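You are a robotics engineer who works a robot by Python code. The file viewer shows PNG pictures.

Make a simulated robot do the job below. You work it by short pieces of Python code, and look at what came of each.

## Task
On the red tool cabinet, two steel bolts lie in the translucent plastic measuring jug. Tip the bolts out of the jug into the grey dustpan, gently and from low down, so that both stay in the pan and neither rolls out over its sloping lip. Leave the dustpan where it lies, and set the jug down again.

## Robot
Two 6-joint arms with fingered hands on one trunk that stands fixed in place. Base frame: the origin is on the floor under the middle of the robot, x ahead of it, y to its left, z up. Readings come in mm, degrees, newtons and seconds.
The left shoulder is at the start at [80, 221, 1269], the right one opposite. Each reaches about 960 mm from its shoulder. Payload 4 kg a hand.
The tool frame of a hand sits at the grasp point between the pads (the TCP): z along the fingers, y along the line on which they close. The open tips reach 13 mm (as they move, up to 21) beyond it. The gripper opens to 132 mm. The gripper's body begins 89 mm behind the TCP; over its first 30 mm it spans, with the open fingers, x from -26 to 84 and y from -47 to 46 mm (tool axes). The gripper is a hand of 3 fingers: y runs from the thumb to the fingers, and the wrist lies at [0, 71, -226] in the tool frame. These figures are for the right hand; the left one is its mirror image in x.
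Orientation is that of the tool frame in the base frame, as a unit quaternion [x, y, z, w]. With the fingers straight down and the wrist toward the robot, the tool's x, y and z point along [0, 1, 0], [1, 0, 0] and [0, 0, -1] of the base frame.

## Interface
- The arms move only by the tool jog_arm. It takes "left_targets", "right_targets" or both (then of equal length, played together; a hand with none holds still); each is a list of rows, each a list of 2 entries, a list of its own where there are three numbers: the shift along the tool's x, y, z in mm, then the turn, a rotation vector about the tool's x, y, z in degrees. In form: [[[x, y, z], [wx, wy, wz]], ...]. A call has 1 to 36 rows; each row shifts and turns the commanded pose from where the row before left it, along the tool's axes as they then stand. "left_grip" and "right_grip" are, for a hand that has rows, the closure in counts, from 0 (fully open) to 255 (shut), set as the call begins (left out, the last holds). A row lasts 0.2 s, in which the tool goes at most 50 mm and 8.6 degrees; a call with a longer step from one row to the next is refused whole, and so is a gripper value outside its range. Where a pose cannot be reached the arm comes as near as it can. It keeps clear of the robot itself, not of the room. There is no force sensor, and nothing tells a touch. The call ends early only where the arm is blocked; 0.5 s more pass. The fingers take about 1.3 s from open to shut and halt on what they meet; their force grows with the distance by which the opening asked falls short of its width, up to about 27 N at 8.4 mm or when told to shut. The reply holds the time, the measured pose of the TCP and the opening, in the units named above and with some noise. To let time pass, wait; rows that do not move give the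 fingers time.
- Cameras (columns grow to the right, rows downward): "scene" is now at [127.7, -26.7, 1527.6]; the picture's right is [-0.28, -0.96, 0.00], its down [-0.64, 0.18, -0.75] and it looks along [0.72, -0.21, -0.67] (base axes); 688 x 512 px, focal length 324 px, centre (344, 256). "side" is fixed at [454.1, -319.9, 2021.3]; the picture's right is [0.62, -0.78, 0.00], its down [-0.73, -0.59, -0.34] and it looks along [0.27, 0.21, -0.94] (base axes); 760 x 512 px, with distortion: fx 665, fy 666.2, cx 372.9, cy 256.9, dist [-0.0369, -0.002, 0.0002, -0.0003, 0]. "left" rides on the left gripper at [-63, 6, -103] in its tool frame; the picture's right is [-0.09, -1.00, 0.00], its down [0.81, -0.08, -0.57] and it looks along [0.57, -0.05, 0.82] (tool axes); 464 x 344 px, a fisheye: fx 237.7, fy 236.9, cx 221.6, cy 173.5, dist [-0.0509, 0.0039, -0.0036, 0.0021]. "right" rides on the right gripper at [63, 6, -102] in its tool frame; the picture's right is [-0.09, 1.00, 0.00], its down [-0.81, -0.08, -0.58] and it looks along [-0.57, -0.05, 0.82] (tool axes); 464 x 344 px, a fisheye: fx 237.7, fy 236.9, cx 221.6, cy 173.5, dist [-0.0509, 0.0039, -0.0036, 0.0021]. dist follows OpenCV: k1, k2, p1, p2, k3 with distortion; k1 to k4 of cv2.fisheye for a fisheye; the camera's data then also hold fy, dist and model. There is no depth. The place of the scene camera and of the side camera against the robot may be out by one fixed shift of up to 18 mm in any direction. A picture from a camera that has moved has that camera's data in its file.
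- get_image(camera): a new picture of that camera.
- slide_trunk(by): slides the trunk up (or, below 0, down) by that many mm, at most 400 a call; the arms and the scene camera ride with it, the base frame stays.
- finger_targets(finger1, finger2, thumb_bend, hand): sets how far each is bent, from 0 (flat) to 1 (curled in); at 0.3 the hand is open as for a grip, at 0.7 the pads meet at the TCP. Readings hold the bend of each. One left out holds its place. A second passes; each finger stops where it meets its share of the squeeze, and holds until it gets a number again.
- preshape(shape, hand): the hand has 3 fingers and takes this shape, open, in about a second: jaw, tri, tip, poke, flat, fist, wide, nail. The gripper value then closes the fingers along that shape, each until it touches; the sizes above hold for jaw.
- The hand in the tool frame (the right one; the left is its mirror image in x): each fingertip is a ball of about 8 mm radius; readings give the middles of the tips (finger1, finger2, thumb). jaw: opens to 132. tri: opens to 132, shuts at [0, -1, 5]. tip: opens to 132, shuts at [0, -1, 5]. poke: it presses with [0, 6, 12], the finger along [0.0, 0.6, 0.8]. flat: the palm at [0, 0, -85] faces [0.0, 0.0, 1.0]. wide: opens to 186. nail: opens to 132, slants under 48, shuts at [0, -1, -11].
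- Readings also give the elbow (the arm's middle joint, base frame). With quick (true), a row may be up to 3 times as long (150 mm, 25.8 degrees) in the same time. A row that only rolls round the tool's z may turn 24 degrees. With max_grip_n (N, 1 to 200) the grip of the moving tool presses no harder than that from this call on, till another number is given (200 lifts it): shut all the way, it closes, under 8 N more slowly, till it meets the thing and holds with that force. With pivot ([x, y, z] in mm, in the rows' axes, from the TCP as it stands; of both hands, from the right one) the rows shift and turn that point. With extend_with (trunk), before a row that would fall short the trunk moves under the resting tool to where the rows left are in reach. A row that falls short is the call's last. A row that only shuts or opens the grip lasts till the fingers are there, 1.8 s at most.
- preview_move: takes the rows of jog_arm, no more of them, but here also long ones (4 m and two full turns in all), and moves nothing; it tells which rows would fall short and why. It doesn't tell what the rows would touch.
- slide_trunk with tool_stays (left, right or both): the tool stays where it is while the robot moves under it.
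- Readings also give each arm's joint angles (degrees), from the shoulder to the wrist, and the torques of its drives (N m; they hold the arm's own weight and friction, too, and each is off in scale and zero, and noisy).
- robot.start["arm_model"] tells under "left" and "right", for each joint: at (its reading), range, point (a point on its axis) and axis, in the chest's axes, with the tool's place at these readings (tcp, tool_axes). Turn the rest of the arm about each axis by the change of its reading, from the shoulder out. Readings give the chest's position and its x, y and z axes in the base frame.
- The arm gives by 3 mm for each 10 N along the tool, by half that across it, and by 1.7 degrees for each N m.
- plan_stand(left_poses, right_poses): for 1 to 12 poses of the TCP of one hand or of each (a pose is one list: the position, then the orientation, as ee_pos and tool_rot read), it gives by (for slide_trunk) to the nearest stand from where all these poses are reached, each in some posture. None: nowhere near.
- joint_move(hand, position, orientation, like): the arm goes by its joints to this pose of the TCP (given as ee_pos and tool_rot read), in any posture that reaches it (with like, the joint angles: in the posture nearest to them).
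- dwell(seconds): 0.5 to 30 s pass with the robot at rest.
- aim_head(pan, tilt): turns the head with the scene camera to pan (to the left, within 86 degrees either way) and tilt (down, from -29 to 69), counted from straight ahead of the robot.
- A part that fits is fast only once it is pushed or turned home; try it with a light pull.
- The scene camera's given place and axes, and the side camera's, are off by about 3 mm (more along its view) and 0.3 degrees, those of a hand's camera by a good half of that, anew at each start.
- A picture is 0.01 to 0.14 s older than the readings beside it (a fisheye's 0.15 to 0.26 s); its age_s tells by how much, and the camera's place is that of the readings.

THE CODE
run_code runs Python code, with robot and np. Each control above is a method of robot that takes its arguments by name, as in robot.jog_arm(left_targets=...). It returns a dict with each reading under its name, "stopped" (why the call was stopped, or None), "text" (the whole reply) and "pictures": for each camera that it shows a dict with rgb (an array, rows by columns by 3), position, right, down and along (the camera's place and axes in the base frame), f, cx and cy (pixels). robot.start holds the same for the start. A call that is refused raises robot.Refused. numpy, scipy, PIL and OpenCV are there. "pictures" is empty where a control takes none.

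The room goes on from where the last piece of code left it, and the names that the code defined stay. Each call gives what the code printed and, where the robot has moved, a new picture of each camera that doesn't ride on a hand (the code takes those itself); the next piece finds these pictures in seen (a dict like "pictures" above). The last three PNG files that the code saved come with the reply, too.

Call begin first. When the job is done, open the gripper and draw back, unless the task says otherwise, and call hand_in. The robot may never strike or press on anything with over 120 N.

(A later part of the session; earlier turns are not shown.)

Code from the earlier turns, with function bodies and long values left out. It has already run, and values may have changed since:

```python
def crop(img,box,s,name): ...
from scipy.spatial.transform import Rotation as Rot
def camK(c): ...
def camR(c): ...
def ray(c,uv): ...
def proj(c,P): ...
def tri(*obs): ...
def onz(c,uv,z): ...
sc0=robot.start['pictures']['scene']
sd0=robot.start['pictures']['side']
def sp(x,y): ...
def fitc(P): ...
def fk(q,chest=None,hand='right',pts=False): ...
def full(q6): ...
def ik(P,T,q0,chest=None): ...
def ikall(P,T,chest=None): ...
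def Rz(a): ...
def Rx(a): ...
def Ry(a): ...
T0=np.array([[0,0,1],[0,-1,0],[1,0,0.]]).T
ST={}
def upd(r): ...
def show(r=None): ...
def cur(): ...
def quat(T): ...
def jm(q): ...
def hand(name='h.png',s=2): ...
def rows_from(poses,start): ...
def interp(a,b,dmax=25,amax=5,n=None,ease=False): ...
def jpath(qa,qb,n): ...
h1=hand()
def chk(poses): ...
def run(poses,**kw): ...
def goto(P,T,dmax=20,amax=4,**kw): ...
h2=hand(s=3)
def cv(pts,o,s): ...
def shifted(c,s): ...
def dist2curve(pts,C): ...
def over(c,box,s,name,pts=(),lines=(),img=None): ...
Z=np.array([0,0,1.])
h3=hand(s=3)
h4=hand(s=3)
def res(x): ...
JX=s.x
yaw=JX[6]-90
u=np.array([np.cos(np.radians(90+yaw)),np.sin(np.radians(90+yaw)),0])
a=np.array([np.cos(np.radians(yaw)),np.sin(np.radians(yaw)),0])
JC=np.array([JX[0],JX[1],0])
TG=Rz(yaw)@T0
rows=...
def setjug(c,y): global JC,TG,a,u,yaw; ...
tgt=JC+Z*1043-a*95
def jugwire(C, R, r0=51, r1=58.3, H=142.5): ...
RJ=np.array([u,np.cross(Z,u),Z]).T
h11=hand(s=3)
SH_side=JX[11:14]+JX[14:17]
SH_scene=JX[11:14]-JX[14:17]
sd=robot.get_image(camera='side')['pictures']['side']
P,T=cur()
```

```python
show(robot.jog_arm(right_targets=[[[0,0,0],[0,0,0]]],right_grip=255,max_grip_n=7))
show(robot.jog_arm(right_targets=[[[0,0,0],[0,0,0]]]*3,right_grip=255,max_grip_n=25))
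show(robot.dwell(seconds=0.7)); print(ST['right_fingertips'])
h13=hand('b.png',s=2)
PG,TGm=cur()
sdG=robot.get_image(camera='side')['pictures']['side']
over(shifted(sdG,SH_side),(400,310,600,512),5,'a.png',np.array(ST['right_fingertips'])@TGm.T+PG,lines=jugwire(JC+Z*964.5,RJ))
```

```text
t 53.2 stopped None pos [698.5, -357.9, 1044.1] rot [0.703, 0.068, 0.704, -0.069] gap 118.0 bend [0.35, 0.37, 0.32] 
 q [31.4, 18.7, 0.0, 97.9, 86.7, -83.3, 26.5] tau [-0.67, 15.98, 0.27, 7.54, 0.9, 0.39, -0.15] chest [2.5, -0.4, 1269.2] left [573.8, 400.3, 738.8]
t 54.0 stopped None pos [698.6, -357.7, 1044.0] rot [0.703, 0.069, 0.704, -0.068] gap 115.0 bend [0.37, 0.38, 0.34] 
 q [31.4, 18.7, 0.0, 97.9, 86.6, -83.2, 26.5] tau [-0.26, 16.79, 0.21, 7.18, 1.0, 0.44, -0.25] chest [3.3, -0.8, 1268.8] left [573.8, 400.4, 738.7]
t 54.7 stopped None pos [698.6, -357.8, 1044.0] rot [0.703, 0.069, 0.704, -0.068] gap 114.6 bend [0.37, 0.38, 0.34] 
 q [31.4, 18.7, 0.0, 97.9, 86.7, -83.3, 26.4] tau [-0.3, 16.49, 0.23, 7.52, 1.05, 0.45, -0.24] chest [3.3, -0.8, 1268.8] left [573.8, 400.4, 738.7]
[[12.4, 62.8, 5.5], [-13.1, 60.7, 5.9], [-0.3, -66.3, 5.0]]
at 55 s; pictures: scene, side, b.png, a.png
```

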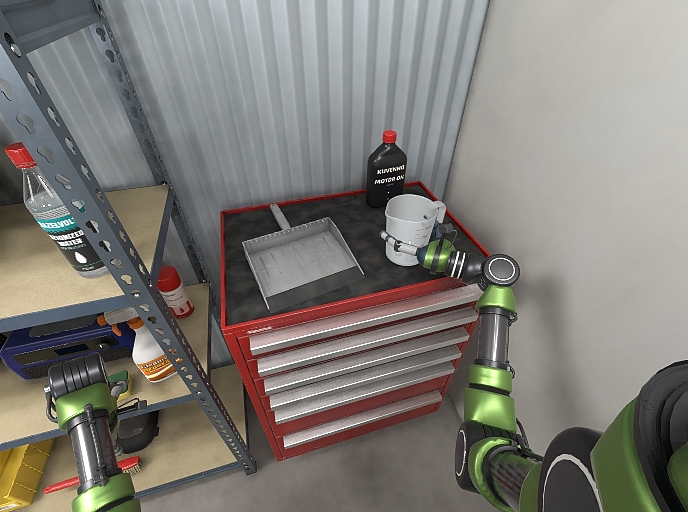

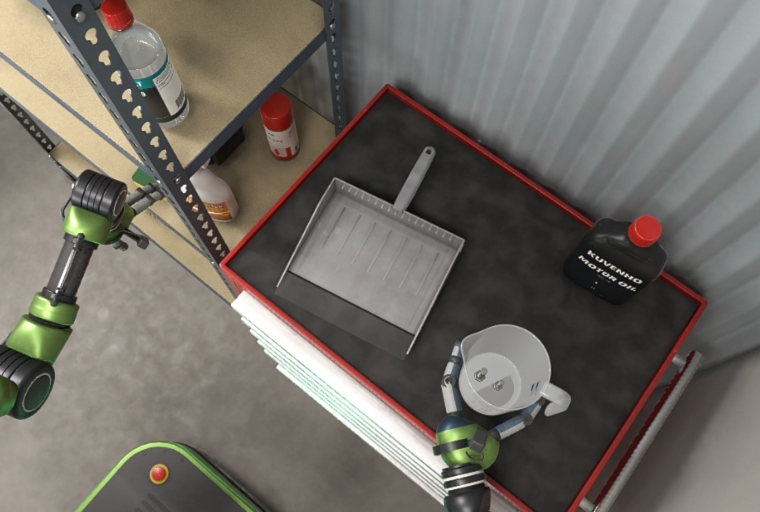

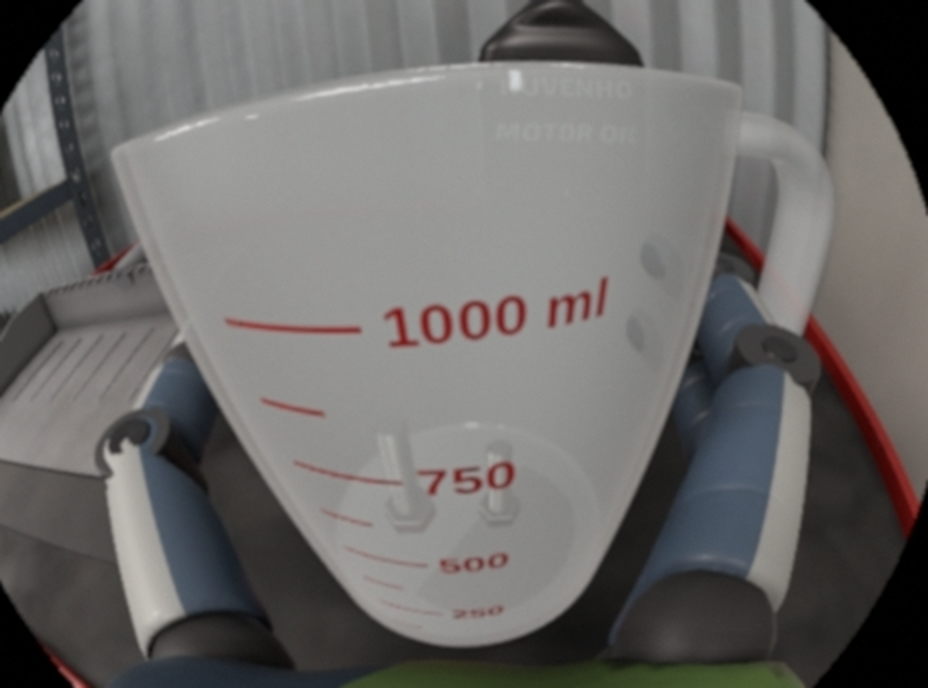

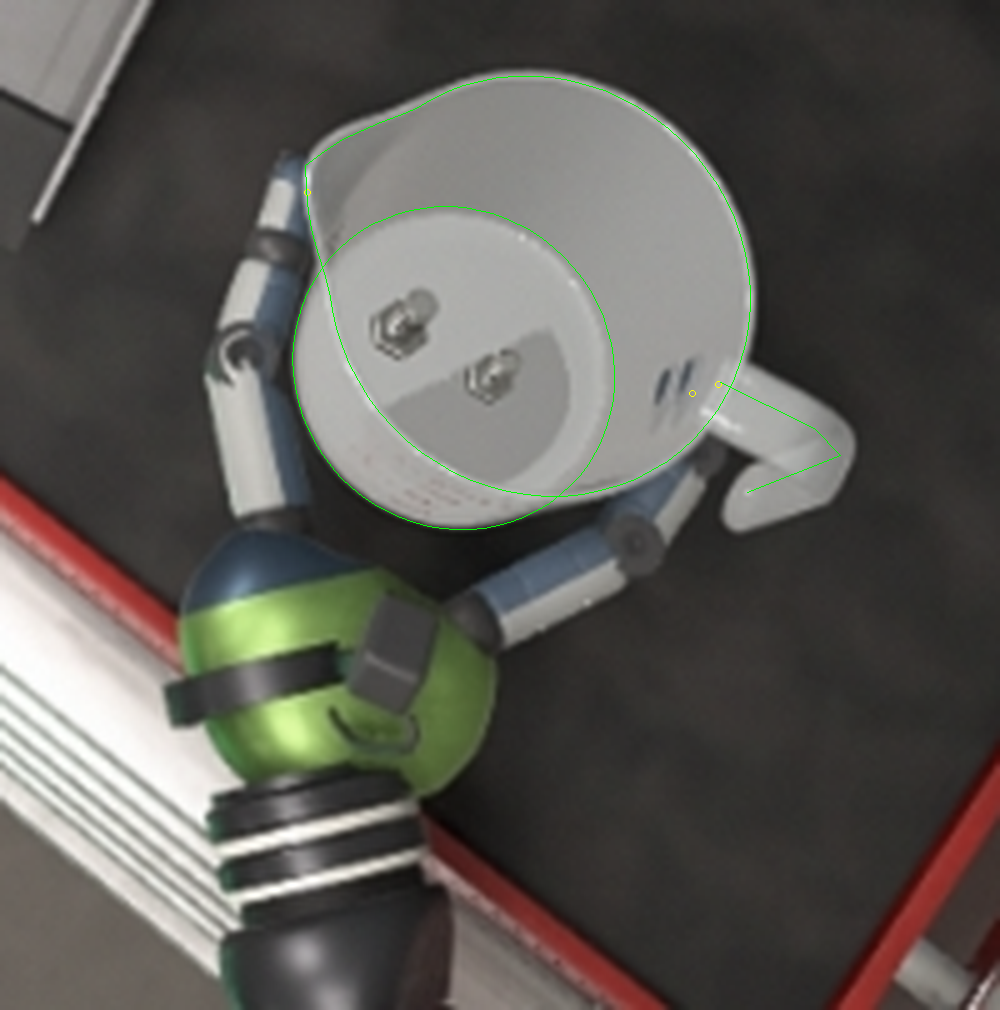

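```python
setjug((694.2,-358.6),10.5); RJ=np.array([u,np.cross(Z,u),Z]).T
Cj_t=TGm.T@(JC+Z*964.5-PG); Rj_t=TGm.T@RJ; print(Cj_t,Rj_t)
def jugnow(pose=None):
    P,T=cur() if pose is None else pose; return P+T@Cj_t,T@Rj_t
goto(PG+Z*30,TGm,dmax=5)
show(robot.dwell(seconds=1.0)); print(ST['right_fingertips'])
h14=hand('b.png',s=2)
sd=robot.get_image(camera='side')['pictures']['side']
over(shifted(sd,SH_side),(400,310,600,512),5,'a.png',lines=jugwire(*jugnow()))
sc=robot.get_image(camera='scene')['pictures']['scene']
over(shifted(sc,SH_scene),(360,170,480,290),8,'c.png',lines=jugwire(*jugnow()))
```

```text
[-79.49  -0.19  -4.57] [[ 0.    0.    1.  ]
 [-1.   -0.01  0.  ]
 [ 0.01 -1.    0.  ]]
t 56.8 stopped None pos [698.9, -358.4, 1075.2] rot [0.703, 0.068, 0.704, -0.069] gap 114.6 bend [0.37, 0.38, 0.34] 
 q [31.4, 20.4, 0.0, 100.8, 86.2, -83.5, 31.1] tau [-0.63, 18.18, 0.21, 7.93, 1.19, 0.75, -0.36] chest [3.4, -0.9, 1268.8] left [573.8, 400.3, 738.7]
t 57.8 stopped None pos [699.0, -358.4, 1075.3] rot [0.703, 0.068, 0.704, -0.069] gap 114.6 bend [0.37, 0.38, 0.34] 
 q [31.4, 20.4, 0.0, 100.8, 86.2, -83.5, 31.1] tau [-0.57, 17.63, 0.22, 7.9, 1.19, 0.74, -0.39] chest [3.4, -1.0, 1268.8] left [573.8, 400.3, 738.7]
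[[12.4, 62.8, 5.5], [-13.1, 60.7, 5.9], [-0.3, -66.3, 5.0]]
at 58 s; pictures: scene, side, b.png, a.png, c.png
```

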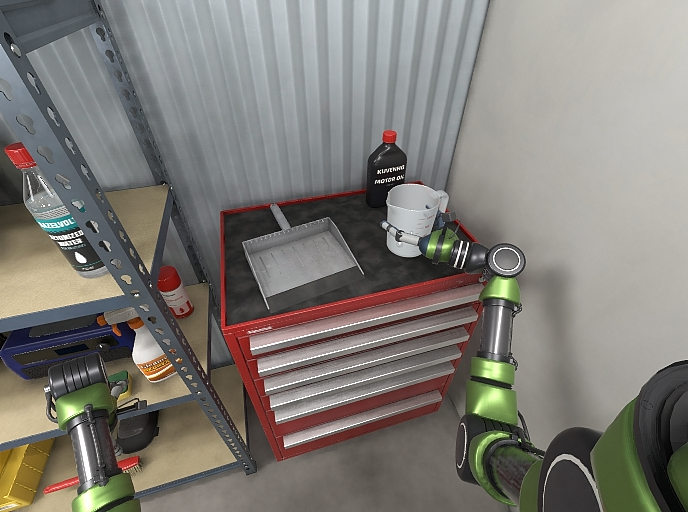

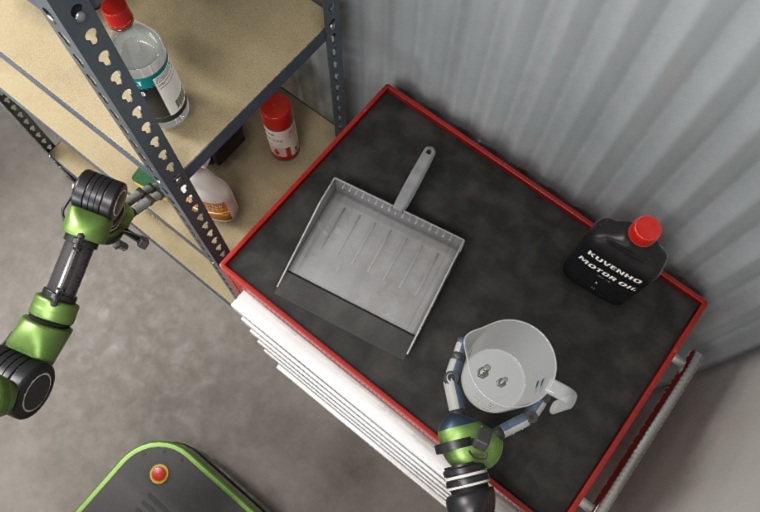

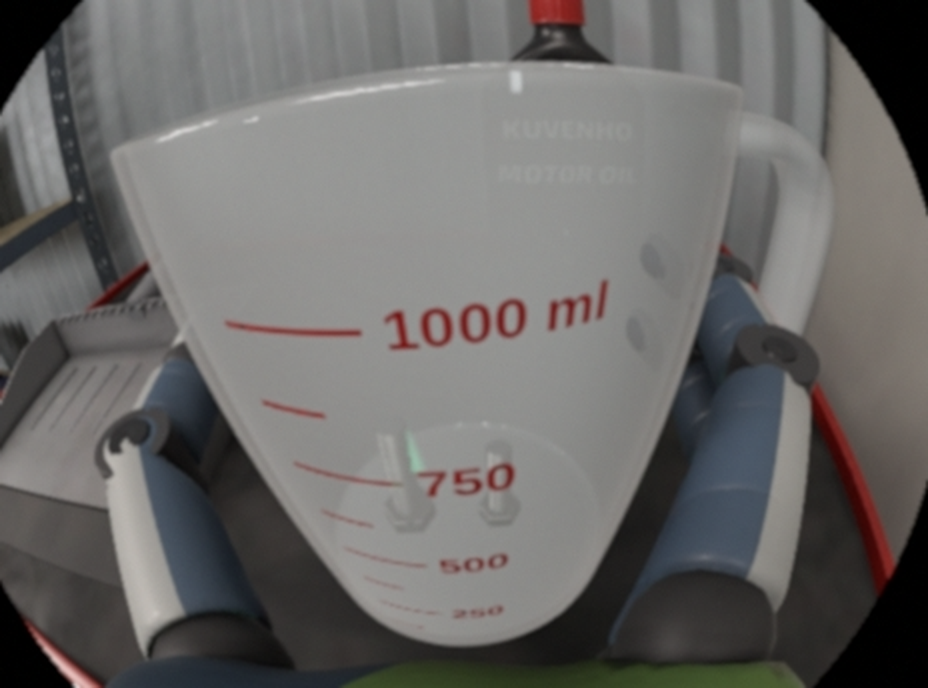

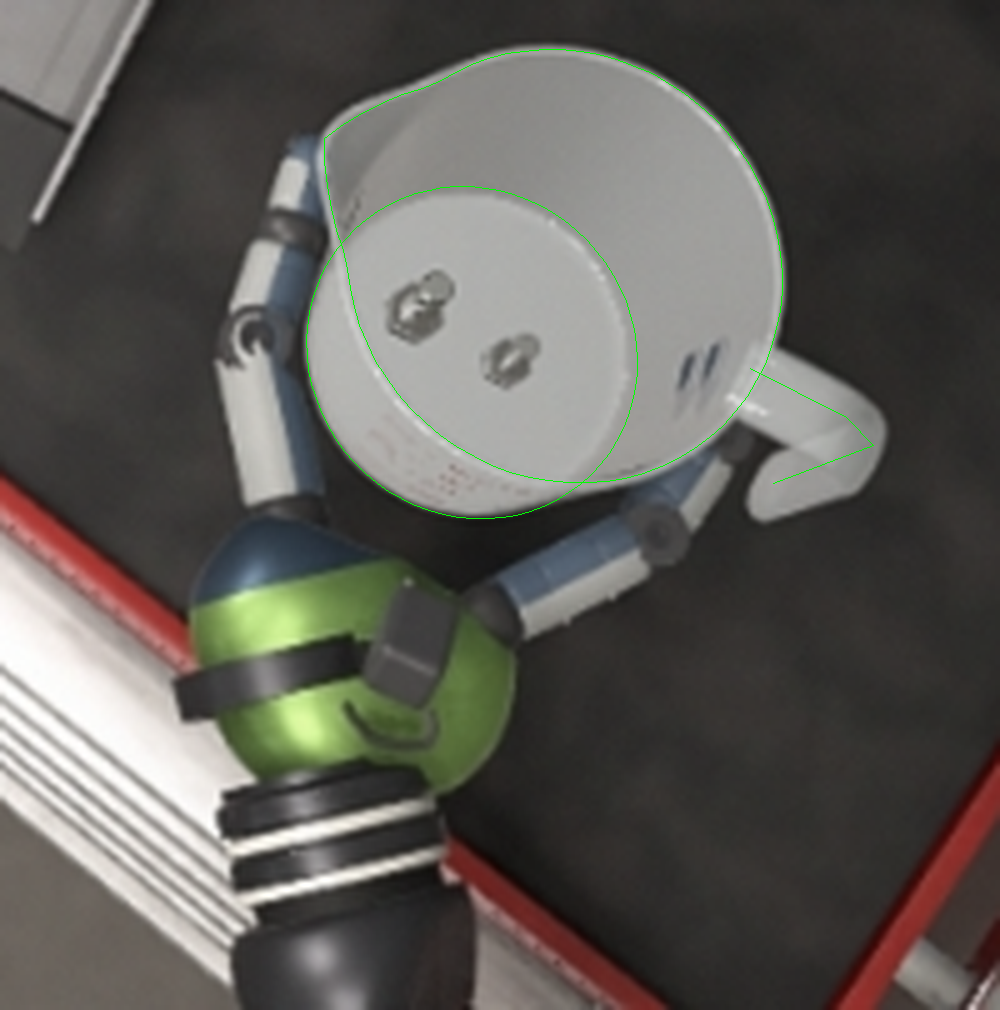

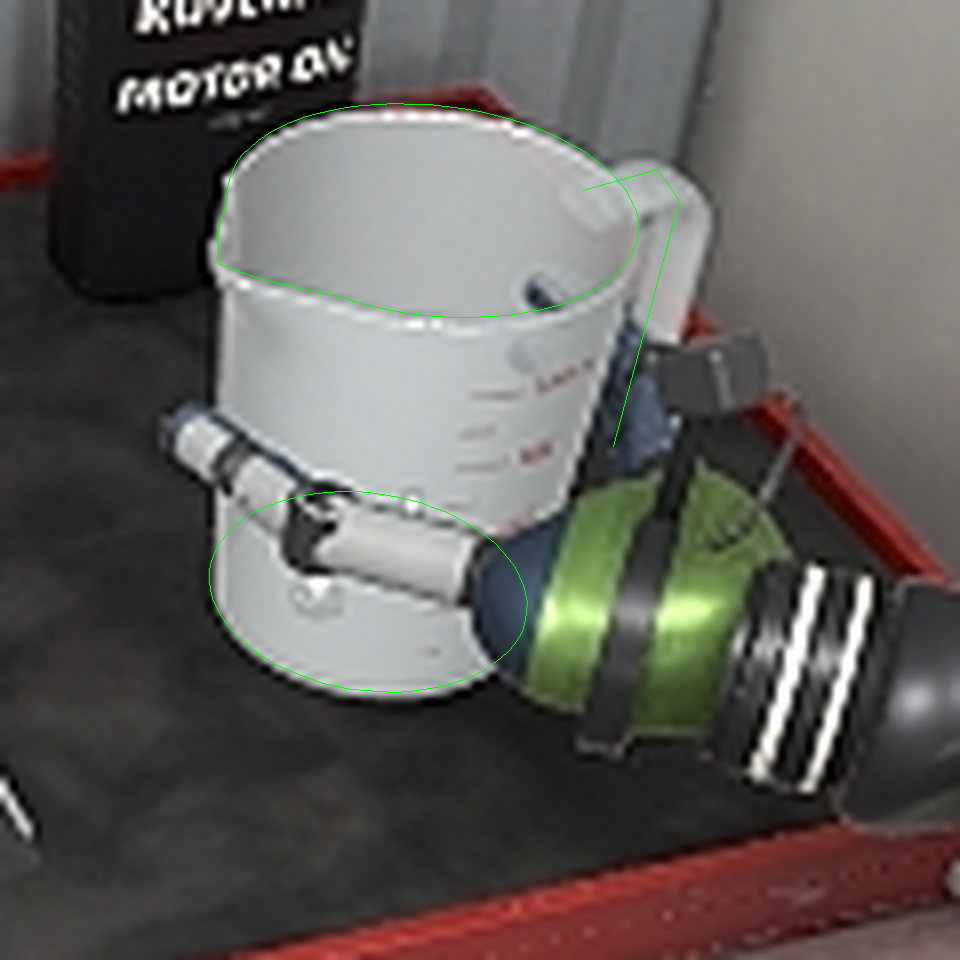

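```python
SD=shifted(sd0,SH_side); SC=shifted(sc0,SH_scene)
s4=lambda p:(SD,cv(p,(240,120),4)); c4=lambda p:(SC,cv(p,(200,120),4))
hh=lambda c,p,s:(c,cv(p,(0,0),s))
F={
'BLtop':[s4((380,232)),c4((169,490)),hh(h11,(140,371),3),hh(h14,(55,318),2),hh(h2,(126,395),3)],
'BRtop':[s4((899,482)),c4((517,389)),hh(h11,(432,296),3),hh(h1,(296,325),2)],
'ridgeL':[s4((192,603)),c4((268,712)),hh(h11,(30,556),3),hh(h1,(84,484),2),hh(h2,(22,565),3)],
'ridgeR':[s4((697,863)),c4((628,585)),hh(h1,(277,478),2),hh(h4,(105,640),3),hh(h3,(153,593),3)],
'lipR':[s4((655,960)),c4((662,630)),hh(h4,(78,722),3),hh(h3,(128,665),3)],
'tipR':[s4((670,938)),c4((656,617)),hh(h4,(83,700),3),hh(h3,(134,645),3),hh(h1,(279,508),2)],
'tipL':[s4((150,668)),c4((277,757)),hh(h1,(70,510),2)],
'g1b':[s4((420,350)),c4((241,548)),hh(h14,(77,362),2)],
'g7b':[s4((793,534)),c4((492,468))],
}
FP={}
for k,v in F.items():
    FP[k],e=tri(*v); print(k,FP[k],e)
crop(h11['rgb'],(0,80,170,220),7,'a.png')
```

```text
BLtop [ 802.24   48.59 1006.57] [0.8, 1.1, 2.8, 1.7, 0.3]
BRtop [ 846.13 -190.84 1008.94] [1.4, 1.5, 0.3, 0.7]
ridgeL [635.81  11.58 966.91] [3.3, 3.0, 0.7, 1.1, 0.9]
ridgeR [ 676.5  -218.41  969.18] [2.3, 2.2, 0.9, 0.8, 1.3]
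lipR [ 639.07 -229.27  960.47] [1.6, 1.3, 1.4, 1.0]
tipR [ 648.19 -228.09  964.41] [0.9, 1.6, 1.2, 0.6, 1.1]
tipL [601.66   9.29 965.55] [2.0, 1.7, 1.1]
g1b [784.83  12.24 966.86] [1.6, 3.3, 3.5]
g7b [ 816.06 -164.32  967.73] [1.1, 1.1]
at 58 s; pictures: a.png
```

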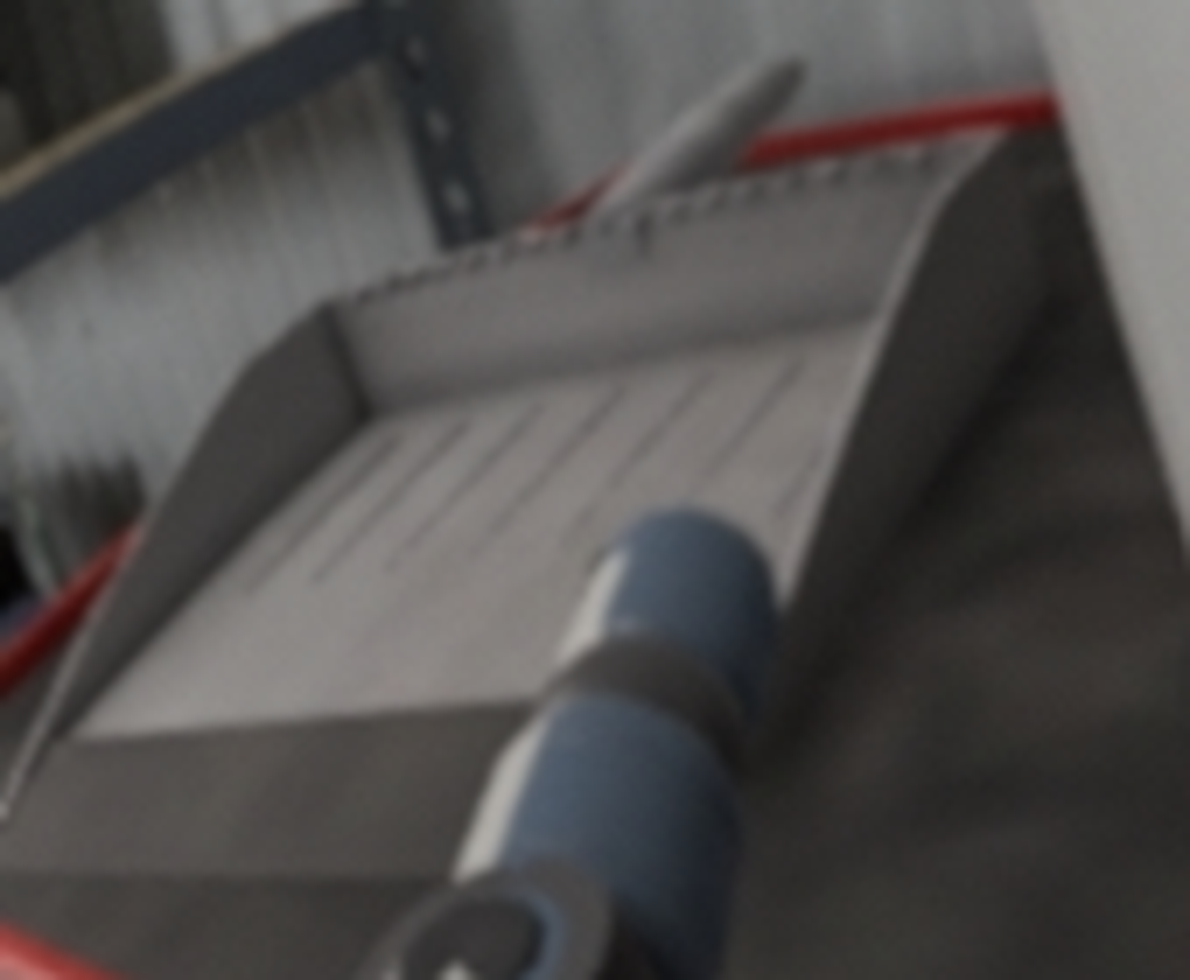

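```python
PO=np.array([824.2,-71.1,0]); py=10.3
pa_=np.array([np.cos(np.radians(py)),np.sin(np.radians(py)),0]); pb_=np.cross(Z,pa_)
ZF=966.5
def panpt(A,B,z): return PO+pa_*A+pb_*B+Z*z
def wallh(A): return np.interp(A,[-200,-45,0],[966,1008,1008])
panW=[np.array([panpt(-200,120,966),panpt(-45,121,1008),panpt(0,122,1008),panpt(0,-122,1008),panpt(-45,-121,1008),panpt(-200,-120,966)]),np.array([panpt(-171,117,968),panpt(-171,-117,968)])]
wp=[panpt(A,s*119,z) for A in np.arange(-200,1,4) for s in(-1,1) for z in np.linspace(963,wallh(A),6)]+[panpt(A,B,z) for A in (0,-6) for B in np.arange(-120,121,4) for z in np.linspace(963,1008,8)]
from scipy.spatial import cKDTree
WT=cKDTree(np.array(wp))
t=np.linspace(0,2*np.pi,73); jp=[]
for h in np.linspace(0,142.5,30):
    rr=51+7.8*h/142.5+13.5*np.clip(1-np.abs((t+np.pi)%(2*np.pi)-np.pi)/0.5,0,1)*np.clip((h-115)/27.5,0,1)
    jp.append(np.c_[rr*np.cos(t),rr*np.sin(t),0*t+h])
jp=np.vstack(jp)@Rj_t.T+Cj_t
hp=np.array([[x,y,z] for x in(-10,10) for y,z in[(-75,12),(-75,0),(-73,-20),(-68,-48),(-50,-90)]]+[[x,y,z] for x in(-30,40) for y in(-47,46) for z in(-89,-119,-150)]+[[x,y,z] for x in(50,84) for y in(-14,25) for z in(-89,-130)],float)
SP_t=Rj_t@np.array([72,0,142.5])+Cj_t; print('spout in tool',SP_t)
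def clear(P,T):
    J=jp@T.T+P;H=hp@T.T+P
    return round(J[:,2].min()-ZF,1),round(WT.query(J)[0].min(),1),round(H[:,2].min()-ZF,1),round(WT.query(H)[0].min(),1)
PY=-10
def pourpose(th,A=-68,B=35,zs=None,yw=None):
    T=Rz(PY if yw is None else yw)@Rx(-th)@T0
    return panpt(A,B,zs)-T@SP_t,T
q=np.array(ST['right_joint angles'])
for th_,zs in [(0,1175),(20,1140),(40,1095),(60,1040),(70,1015),(80,995),(90,982),(100,977),(110,976),(120,976),(130,976),(140,976)]:
    P,T=pourpose(th_,zs=zs); q,e=ik(P,T,q,ST['chest position']);J=fk(q,ST['chest position'],pts=True)[2]
    print(th_,P.round(0),clear(P,T),q.round(0),round(e,1),J[3].round(0),J[5].round(0))
over(SD,(240,120,500,380),4,'a.png',[panpt(-68,35,ZF)],panW)
```

```text
spout in tool [ 63.12 -71.96  -3.61]
0 [ 742. -120. 1112.] (np.float64(65.8), np.float64(44.1), np.float64(115.4), np.float64(104.7)) [ -9.  17.   0. 113.  30. -44.  67.] 0.0 [ 225. -198.  922.] [ 508. -151. 1112.]
20 [ 739. -137. 1105.] (np.float64(46.7), np.float64(36.0), np.float64(94.5), np.float64(83.1)) [ -8.  18.   0. 115.  23. -59.  57.] 0.0 [ 231. -201.  925.] [ 505. -164. 1129.]
40 [ 738. -144. 1093.] (np.float64(32.7), np.float64(22.7), np.float64(70.5), np.float64(69.2)) [ -9.  19.   0. 115.  14. -70.  46.] 0.0 [ 237. -198.  927.] [ 506. -158. 1138.]
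60 [ 739. -139. 1071.] (np.float64(20.2), np.float64(7.8), np.float64(34.3), np.float64(62.9)) [-12.  20.   0. 113.   1. -76.  36.] 0.0 [ 238. -190.  929.] [ 510. -134. 1132.]
70 [ 740. -132. 1061.] (np.float64(19.3), np.float64(5.4), np.float64(20.6), np.float64(64.3)) [-14.  20.   0. 111.  -6. -79.  31.] 0.0 [ 240. -183.  930.] [ 514. -117. 1127.]
80 [ 742. -123. 1055.] (np.float64(24.2), np.float64(8.6), np.float64(12.8), np.float64(65.3)) [-16.  21.   0. 109. -14. -81.  27.] 0.0 [ 243. -175.  932.] [ 517.  -96. 1124.]
90 [ 744. -112. 1054.] (np.float64(15.2), np.float64(18.8), np.float64(12.5), np.float64(65.9)) [-19.  22.   0. 107. -22. -84.  22.] 0.0 [ 248. -165.  937.] [ 521.  -72. 1125.]
100 [ 746.  -98. 1059.] (np.float64(10.2), np.float64(16.6), np.float64(16.7), np.float64(52.6)) [-21.  24.   0. 105. -30. -86.  17.] 0.0 [ 256. -153.  943.] [ 526.  -47. 1128.]
110 [ 749.  -84. 1065.] (np.float64(9.2), np.float64(12.9), np.float64(24.8), np.float64(41.9)) [-24.  26.   0. 102. -38. -88.  12.] 0.0 [ 264. -140.  950.] [ 531.  -21. 1132.]
120 [ 751.  -68. 1070.] (np.float64(9.2), np.float64(9.2), np.float64(33.4), np.float64(31.9)) [-27.  29.   0.  98. -46. -90.   7.] 0.0 [ 270. -127.  957.] [ 535.    6. 1131.]
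130 [ 754.  -52. 1072.] (np.float64(9.3), np.float64(5.2), np.float64(40.5), np.float64(21.6)) [-29.  30.   0.  94. -53. -90.   2.] 0.0 [ 274. -115.  964.] [ 540.   32. 1126.]
140 [ 757.  -35. 1071.] (np.float64(9.3), np.float64(1.6), np.float64(30.8), np.float64(11.4)) [-31.  32.   0.  89. -61. -90.  -2.] 0.0 [ 277. -103.  971.] [ 544.   57. 1116.]
at 58 s; pictures: a.png
```

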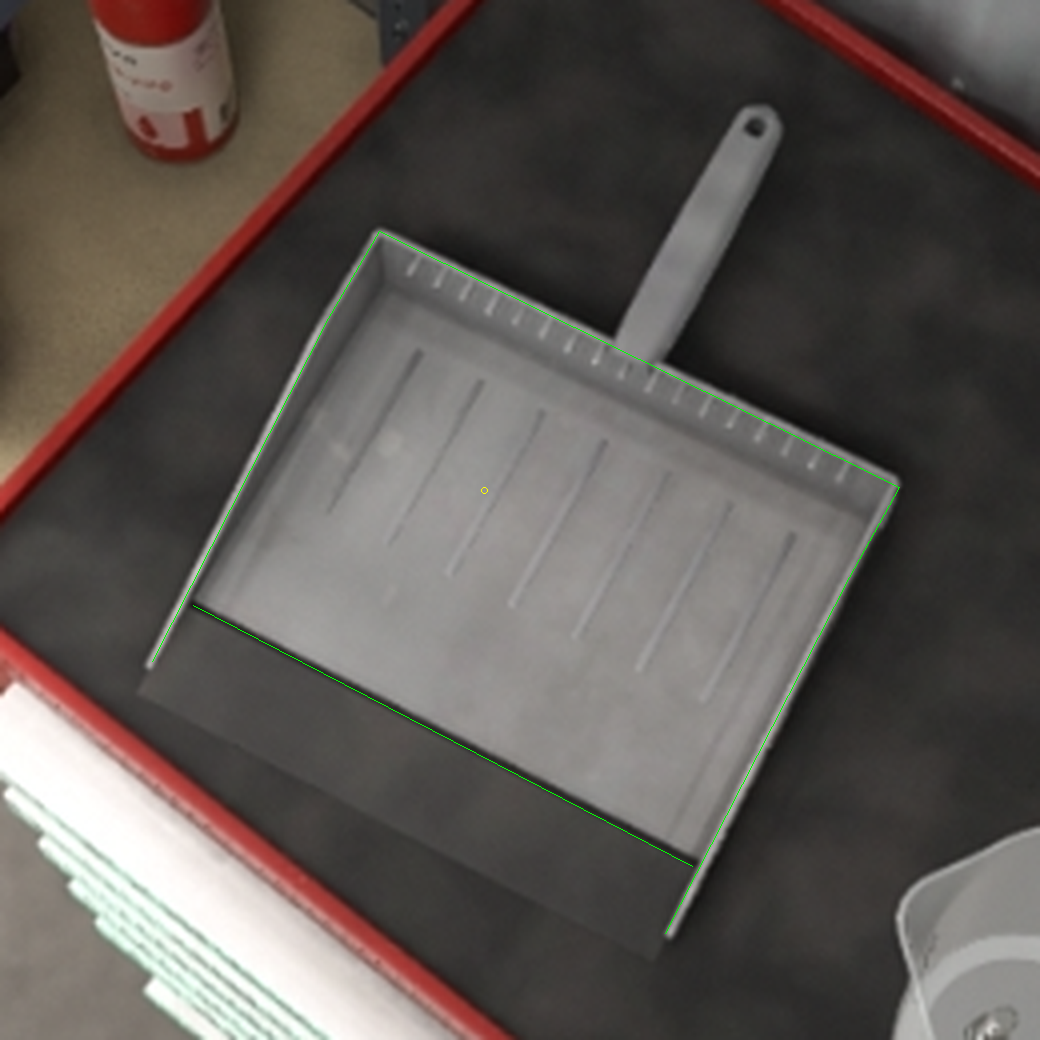

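```python
A0,B0=-78,35
def zs_of(th): return np.interp(th,[0,20,40,60,70,80,90,100,110,150],[1180,1148,1105,1052,1026,1002,984,977,976,976])
def pp(th,dz=0): return pourpose(th,A0,B0,zs_of(th)+dz)
for th_ in range(0,141,10): print(th_,clear(*pp(th_)))
P,T=cur()
up=(np.array([P[0],P[1],1117.]),TGm)
path=interp((P,T),up,dmax=10,ease=True)+interp(up,pp(0),dmax=16,ease=True)
print([clear(*p)[1] for p in path[::3]]); chk(path)
allp=interp((P,T),up,n=1)+interp(up,pp(0),n=4)+[pp(t_) for t_ in range(10,141,10)]
print(robot.preview_move(right_targets=rows_from(allp,(P,T)))['text'])
run(path)
```

```text
0 (np.float64(70.8), np.float64(55.2), np.float64(120.4), np.float64(113.8))
10 (np.float64(60.7), np.float64(47.8), np.float64(110.1), np.float64(103.2))
20 (np.float64(54.7), np.float64(44.9), np.float64(102.5), np.float64(95.7))
30 (np.float64(47.0), np.float64(38.5), np.float64(91.8), np.float64(87.5))
40 (np.float64(42.7), np.float64(33.0), np.float64(80.5), np.float64(82.7))
50 (np.float64(36.3), np.float64(24.8), np.float64(62.7), np.float64(78.6))
60 (np.float64(32.2), np.float64(18.7), np.float64(46.3), np.float64(74.3))
70 (np.float64(30.3), np.float64(15.3), np.float64(31.6), np.float64(74.4))
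80 (np.float64(31.2), np.float64(15.5), np.float64(19.8), np.float64(75.3))
90 (np.float64(17.2), np.float64(22.3), np.float64(14.5), np.float64(69.8))
100 (np.float64(10.2), np.float64(24.9), np.float64(16.7), np.float64(54.9))
110 (np.float64(9.2), np.float64(21.2), np.float64(24.8), np.float64(44.4))
120 (np.float64(9.2), np.float64(17.1), np.float64(33.4), np.float64(34.4))
130 (np.float64(9.3), np.float64(12.3), np.float64(40.5), np.float64(24.2))
140 (np.float64(9.3), np.float64(6.5), np.float64(30.8), np.float64(14.1))
[np.float64(93.5), np.float64(101.7), np.float64(109.7), np.float64(100.5), np.float64(78.0), np.float64(53.9), np.float64(40.5), np.float64(37.2), np.float64(42.2), np.float64(52.3)]
  q [ 31.  21.   0. 101.  86. -84.  32.] e 0.0 elb [ 223. -309.  931.] wr [ 489. -471. 1077.]
  q [ 31.  23.   0. 104.  85. -84.  37.] e 0.0 elb [ 237. -318.  940.] wr [ 489. -471. 1117.]
  q [ 26.  20.   0. 109.  79. -77.  40.] e 0.0 elb [ 228. -293.  930.] wr [ 488. -418. 1117.]
  q [ 11.  15.   0. 116.  62. -62.  49.] e 0.0 elb [ 214. -248.  918.] wr [ 489. -303. 1117.]
  q [ -4.  15.   0. 117.  39. -49.  62.] e 0.0 elb [ 214. -212.  917.] wr [ 493. -192. 1117.]
  q [-10.  16.   0. 115.  29. -45.  68.] e 0.0 elb [ 218. -199.  919.] wr [ 496. -153. 1117.]
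every row is in reach
right fingertips at the last pose, as now bent (base frame): [[763.0, 18.0, 1100.0], [761.0, 2.0, 1117.0], [744.0, -87.0, 1026.0]]
t 65.0 stopped None pos [731.9, -122.2, 1114.2] rot [0.706, -0.061, 0.703, 0.065] gap 113.8 bend [0.37, 0.38, 0.34] 
 q [-9.5, 16.0, 0.0, 115.6, 29.1, -45.6, 68.6] tau [-0.35, 17.12, 0.26, 8.51, 0.11, 1.31, -0.36] chest [3.4, 0.8, 1268.4] left [573.6, 400.9, 737.2]
at 65 s; pictures: scene, side
```

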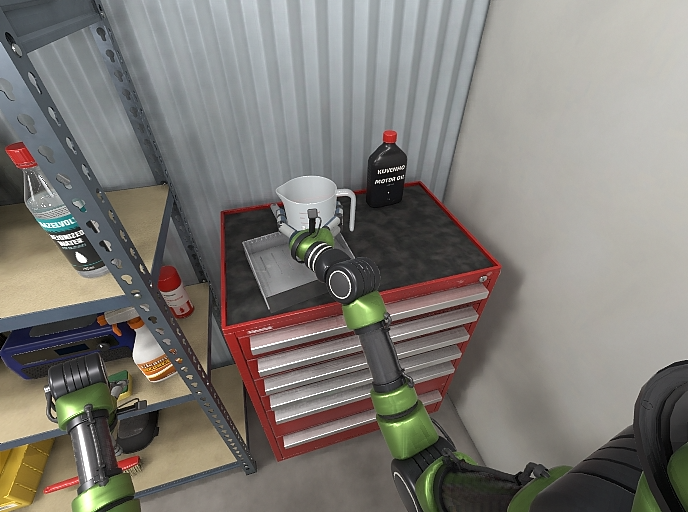

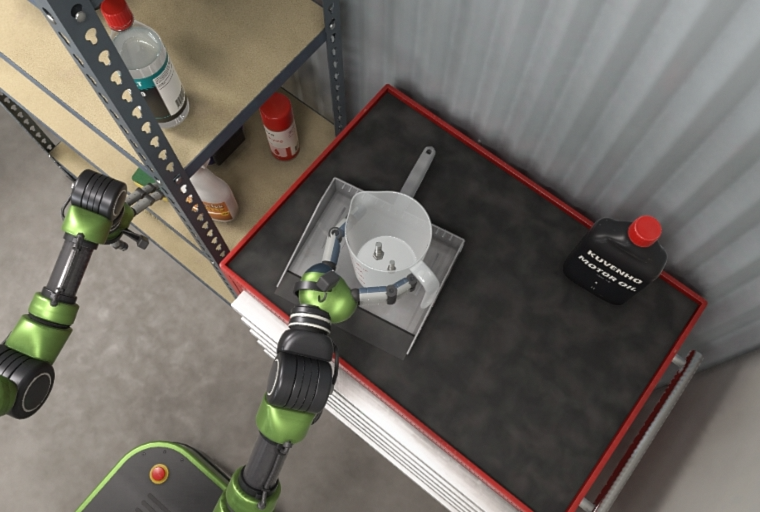

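```python
def tilt(t0,t1,step,dz=0,f=None):
    f=f or pp
    n=int(round(abs(t1-t0)/step)); ths=np.linspace(t0,t1,n+1)[1:]
    P,T=cur(); Pa,Ta=f(t0,dz); e=P-Pa
    poses=[]
    for i,t_ in enumerate(ths):
        Pb,Tb=f(t_,dz); w=max(0,1-(i+1)/min(n,8))
        er=Rot.from_matrix(T@Ta.T).as_rotvec()
        poses.append((Pb+e*w,Rot.from_rotvec(er*w).as_matrix()@Tb))
    run(poses); P,T=cur(); print('spout',P+T@SP_t,'want',f(t1,dz)[0]+f(t1,dz)[1]@SP_t,'clear',clear(P,T))
def look(wire=True):
    global hN,sdN,scN
    hN=hand('h.png',s=2)
    sdN=robot.get_image(camera='side')['pictures']['side']; scN=robot.get_image(camera='scene')['pictures']['scene']
    L=jugwire(*jugnow()) if wire else []
    over(shifted(sdN,SH_side),(265,150,475,360),5,'a.png',lines=L)
    over(shifted(scN,SH_scene),(225,180,385,320),7,'c.png',lines=L)
tilt(0,60,1.7)
robot.dwell(seconds=0.6)
look()
```

```text
t 72.4 stopped None pos [729.9, -140.1, 1084.1] rot [0.64, 0.3, 0.582, 0.402] gap 114.3 bend [0.37, 0.38, 0.34] 
 q [-11.2, 19.3, 0.0, 116.4, 1.8, -79.2, 35.8] tau [-0.53, 17.59, 0.22, 7.66, -0.12, 1.33, -0.27] chest [3.4, 0.9, 1268.4] left [573.6, 401.0, 737.2]
spout [ 741.37  -49.98 1053.73] want [ 741.2   -50.61 1052.  ] clear (np.float64(33.4), np.float64(19.6), np.float64(47.8), np.float64(73.9))
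at 73 s; pictures: scene, side, h.png, a.png, c.png
```

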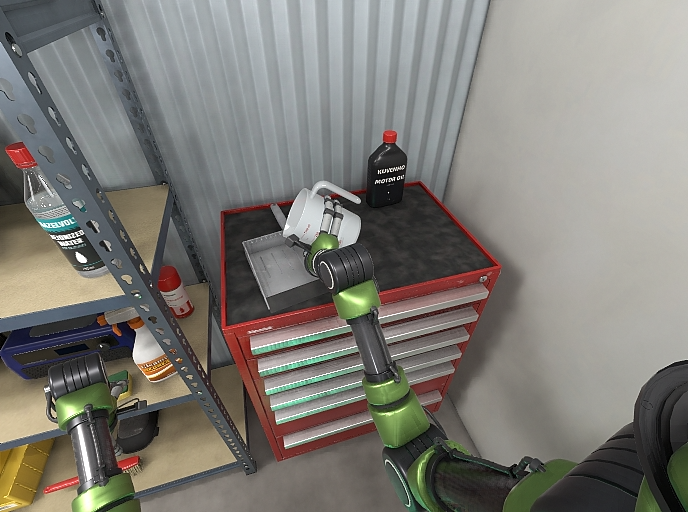

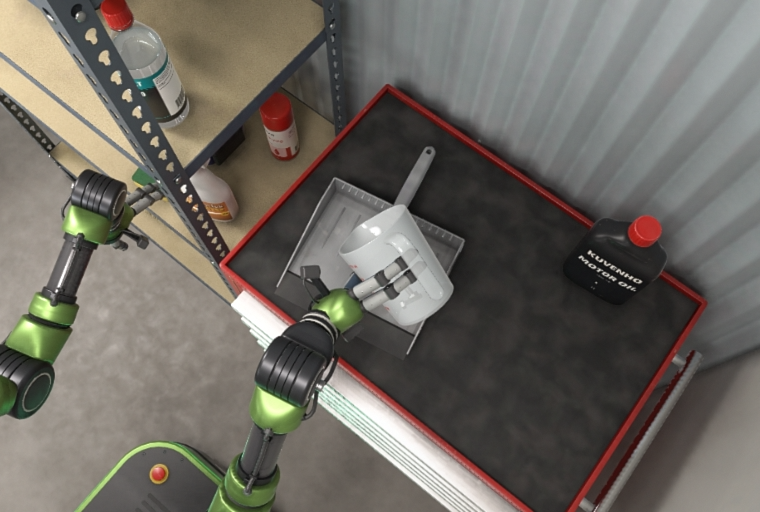

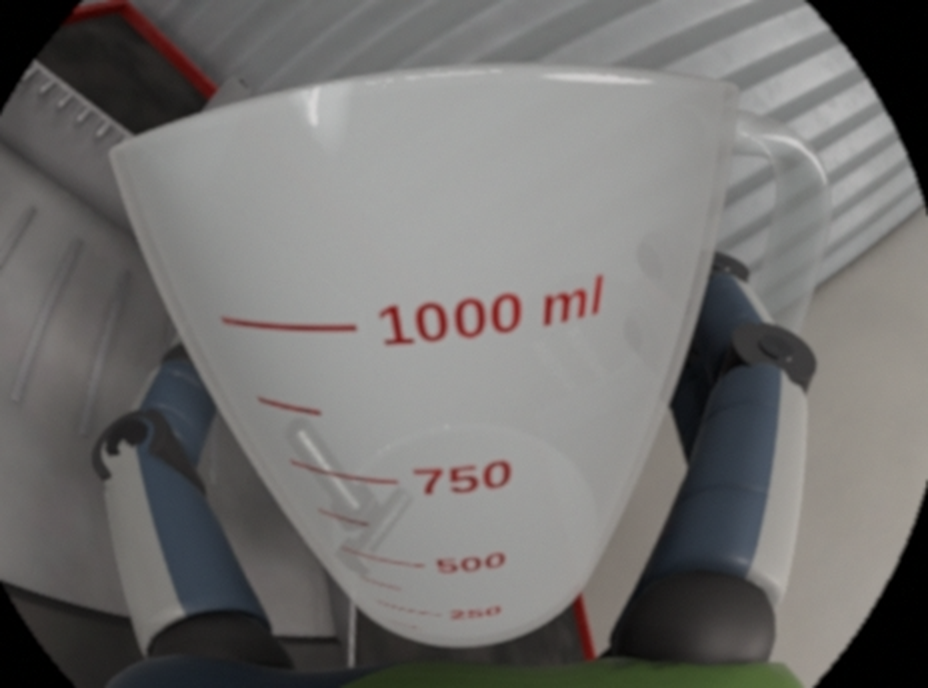

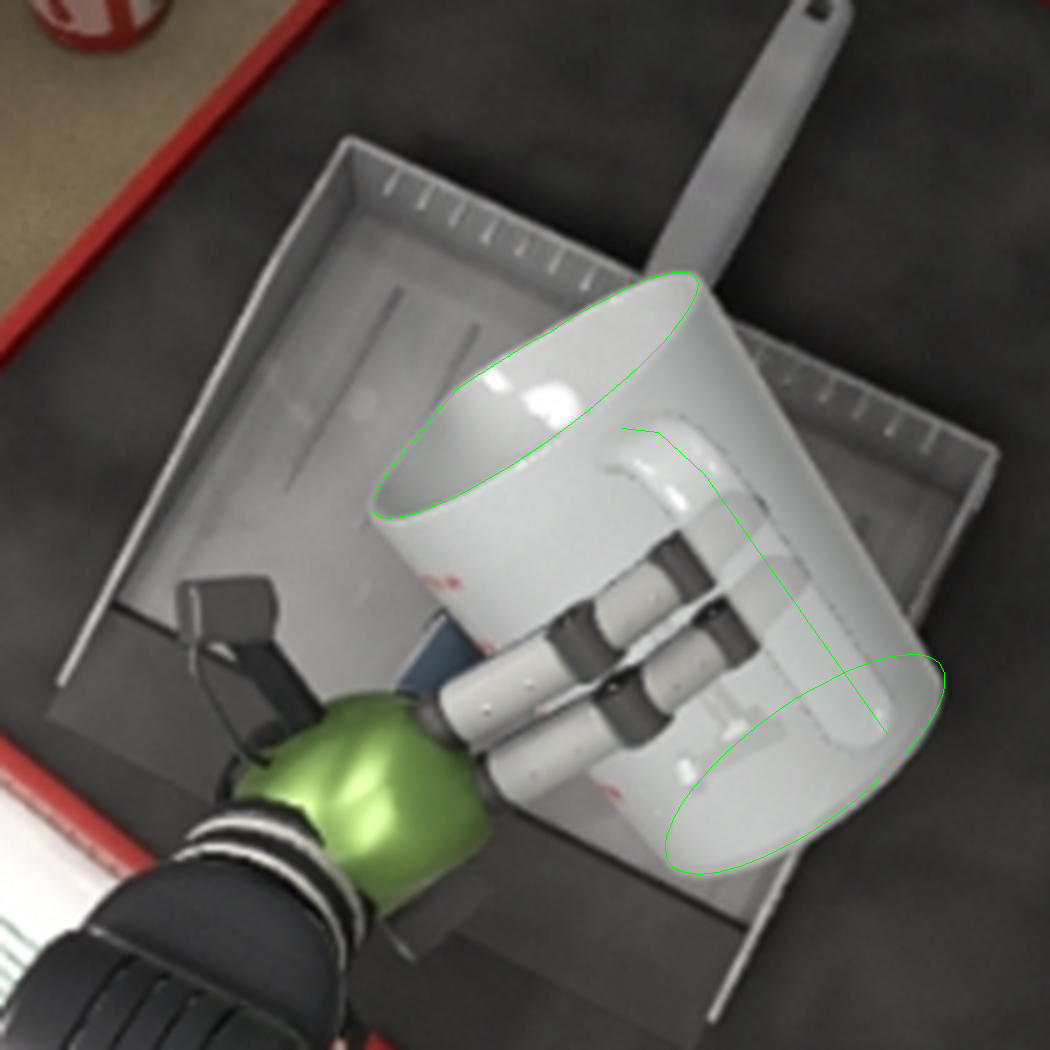

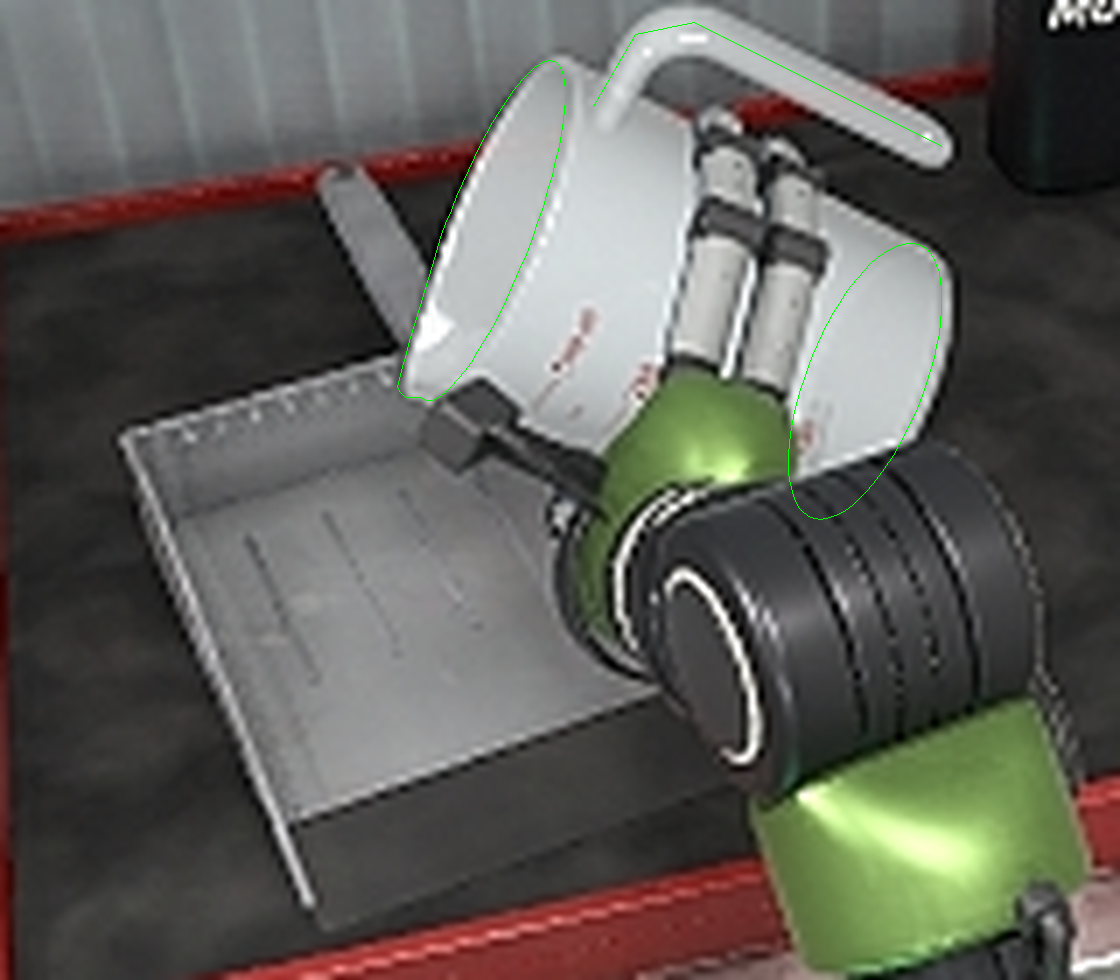

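```python
tilt(60,90,1.0)
robot.dwell(seconds=0.6)
look()
```

```text
t 79.4 stopped None pos [733.8, -113.0, 1055.5] rot [0.543, 0.453, 0.452, 0.543] gap 114.2 bend [0.37, 0.38, 0.34] 
 q [-19.0, 21.0, 0.0, 110.0, -22.2, -85.3, 21.8] tau [-0.94, 18.42, 0.17, 7.66, -0.48, 1.15, -0.08] chest [3.4, 1.0, 1268.4] left [573.6, 401.1, 737.1]
spout [741.55 -50.33 983.47] want [741.2  -50.61 984.  ] clear (np.float64(16.7), np.float64(22.4), np.float64(14.0), np.float64(68.8))
at 80 s; pictures: scene, side, h.png, a.png, c.png
```

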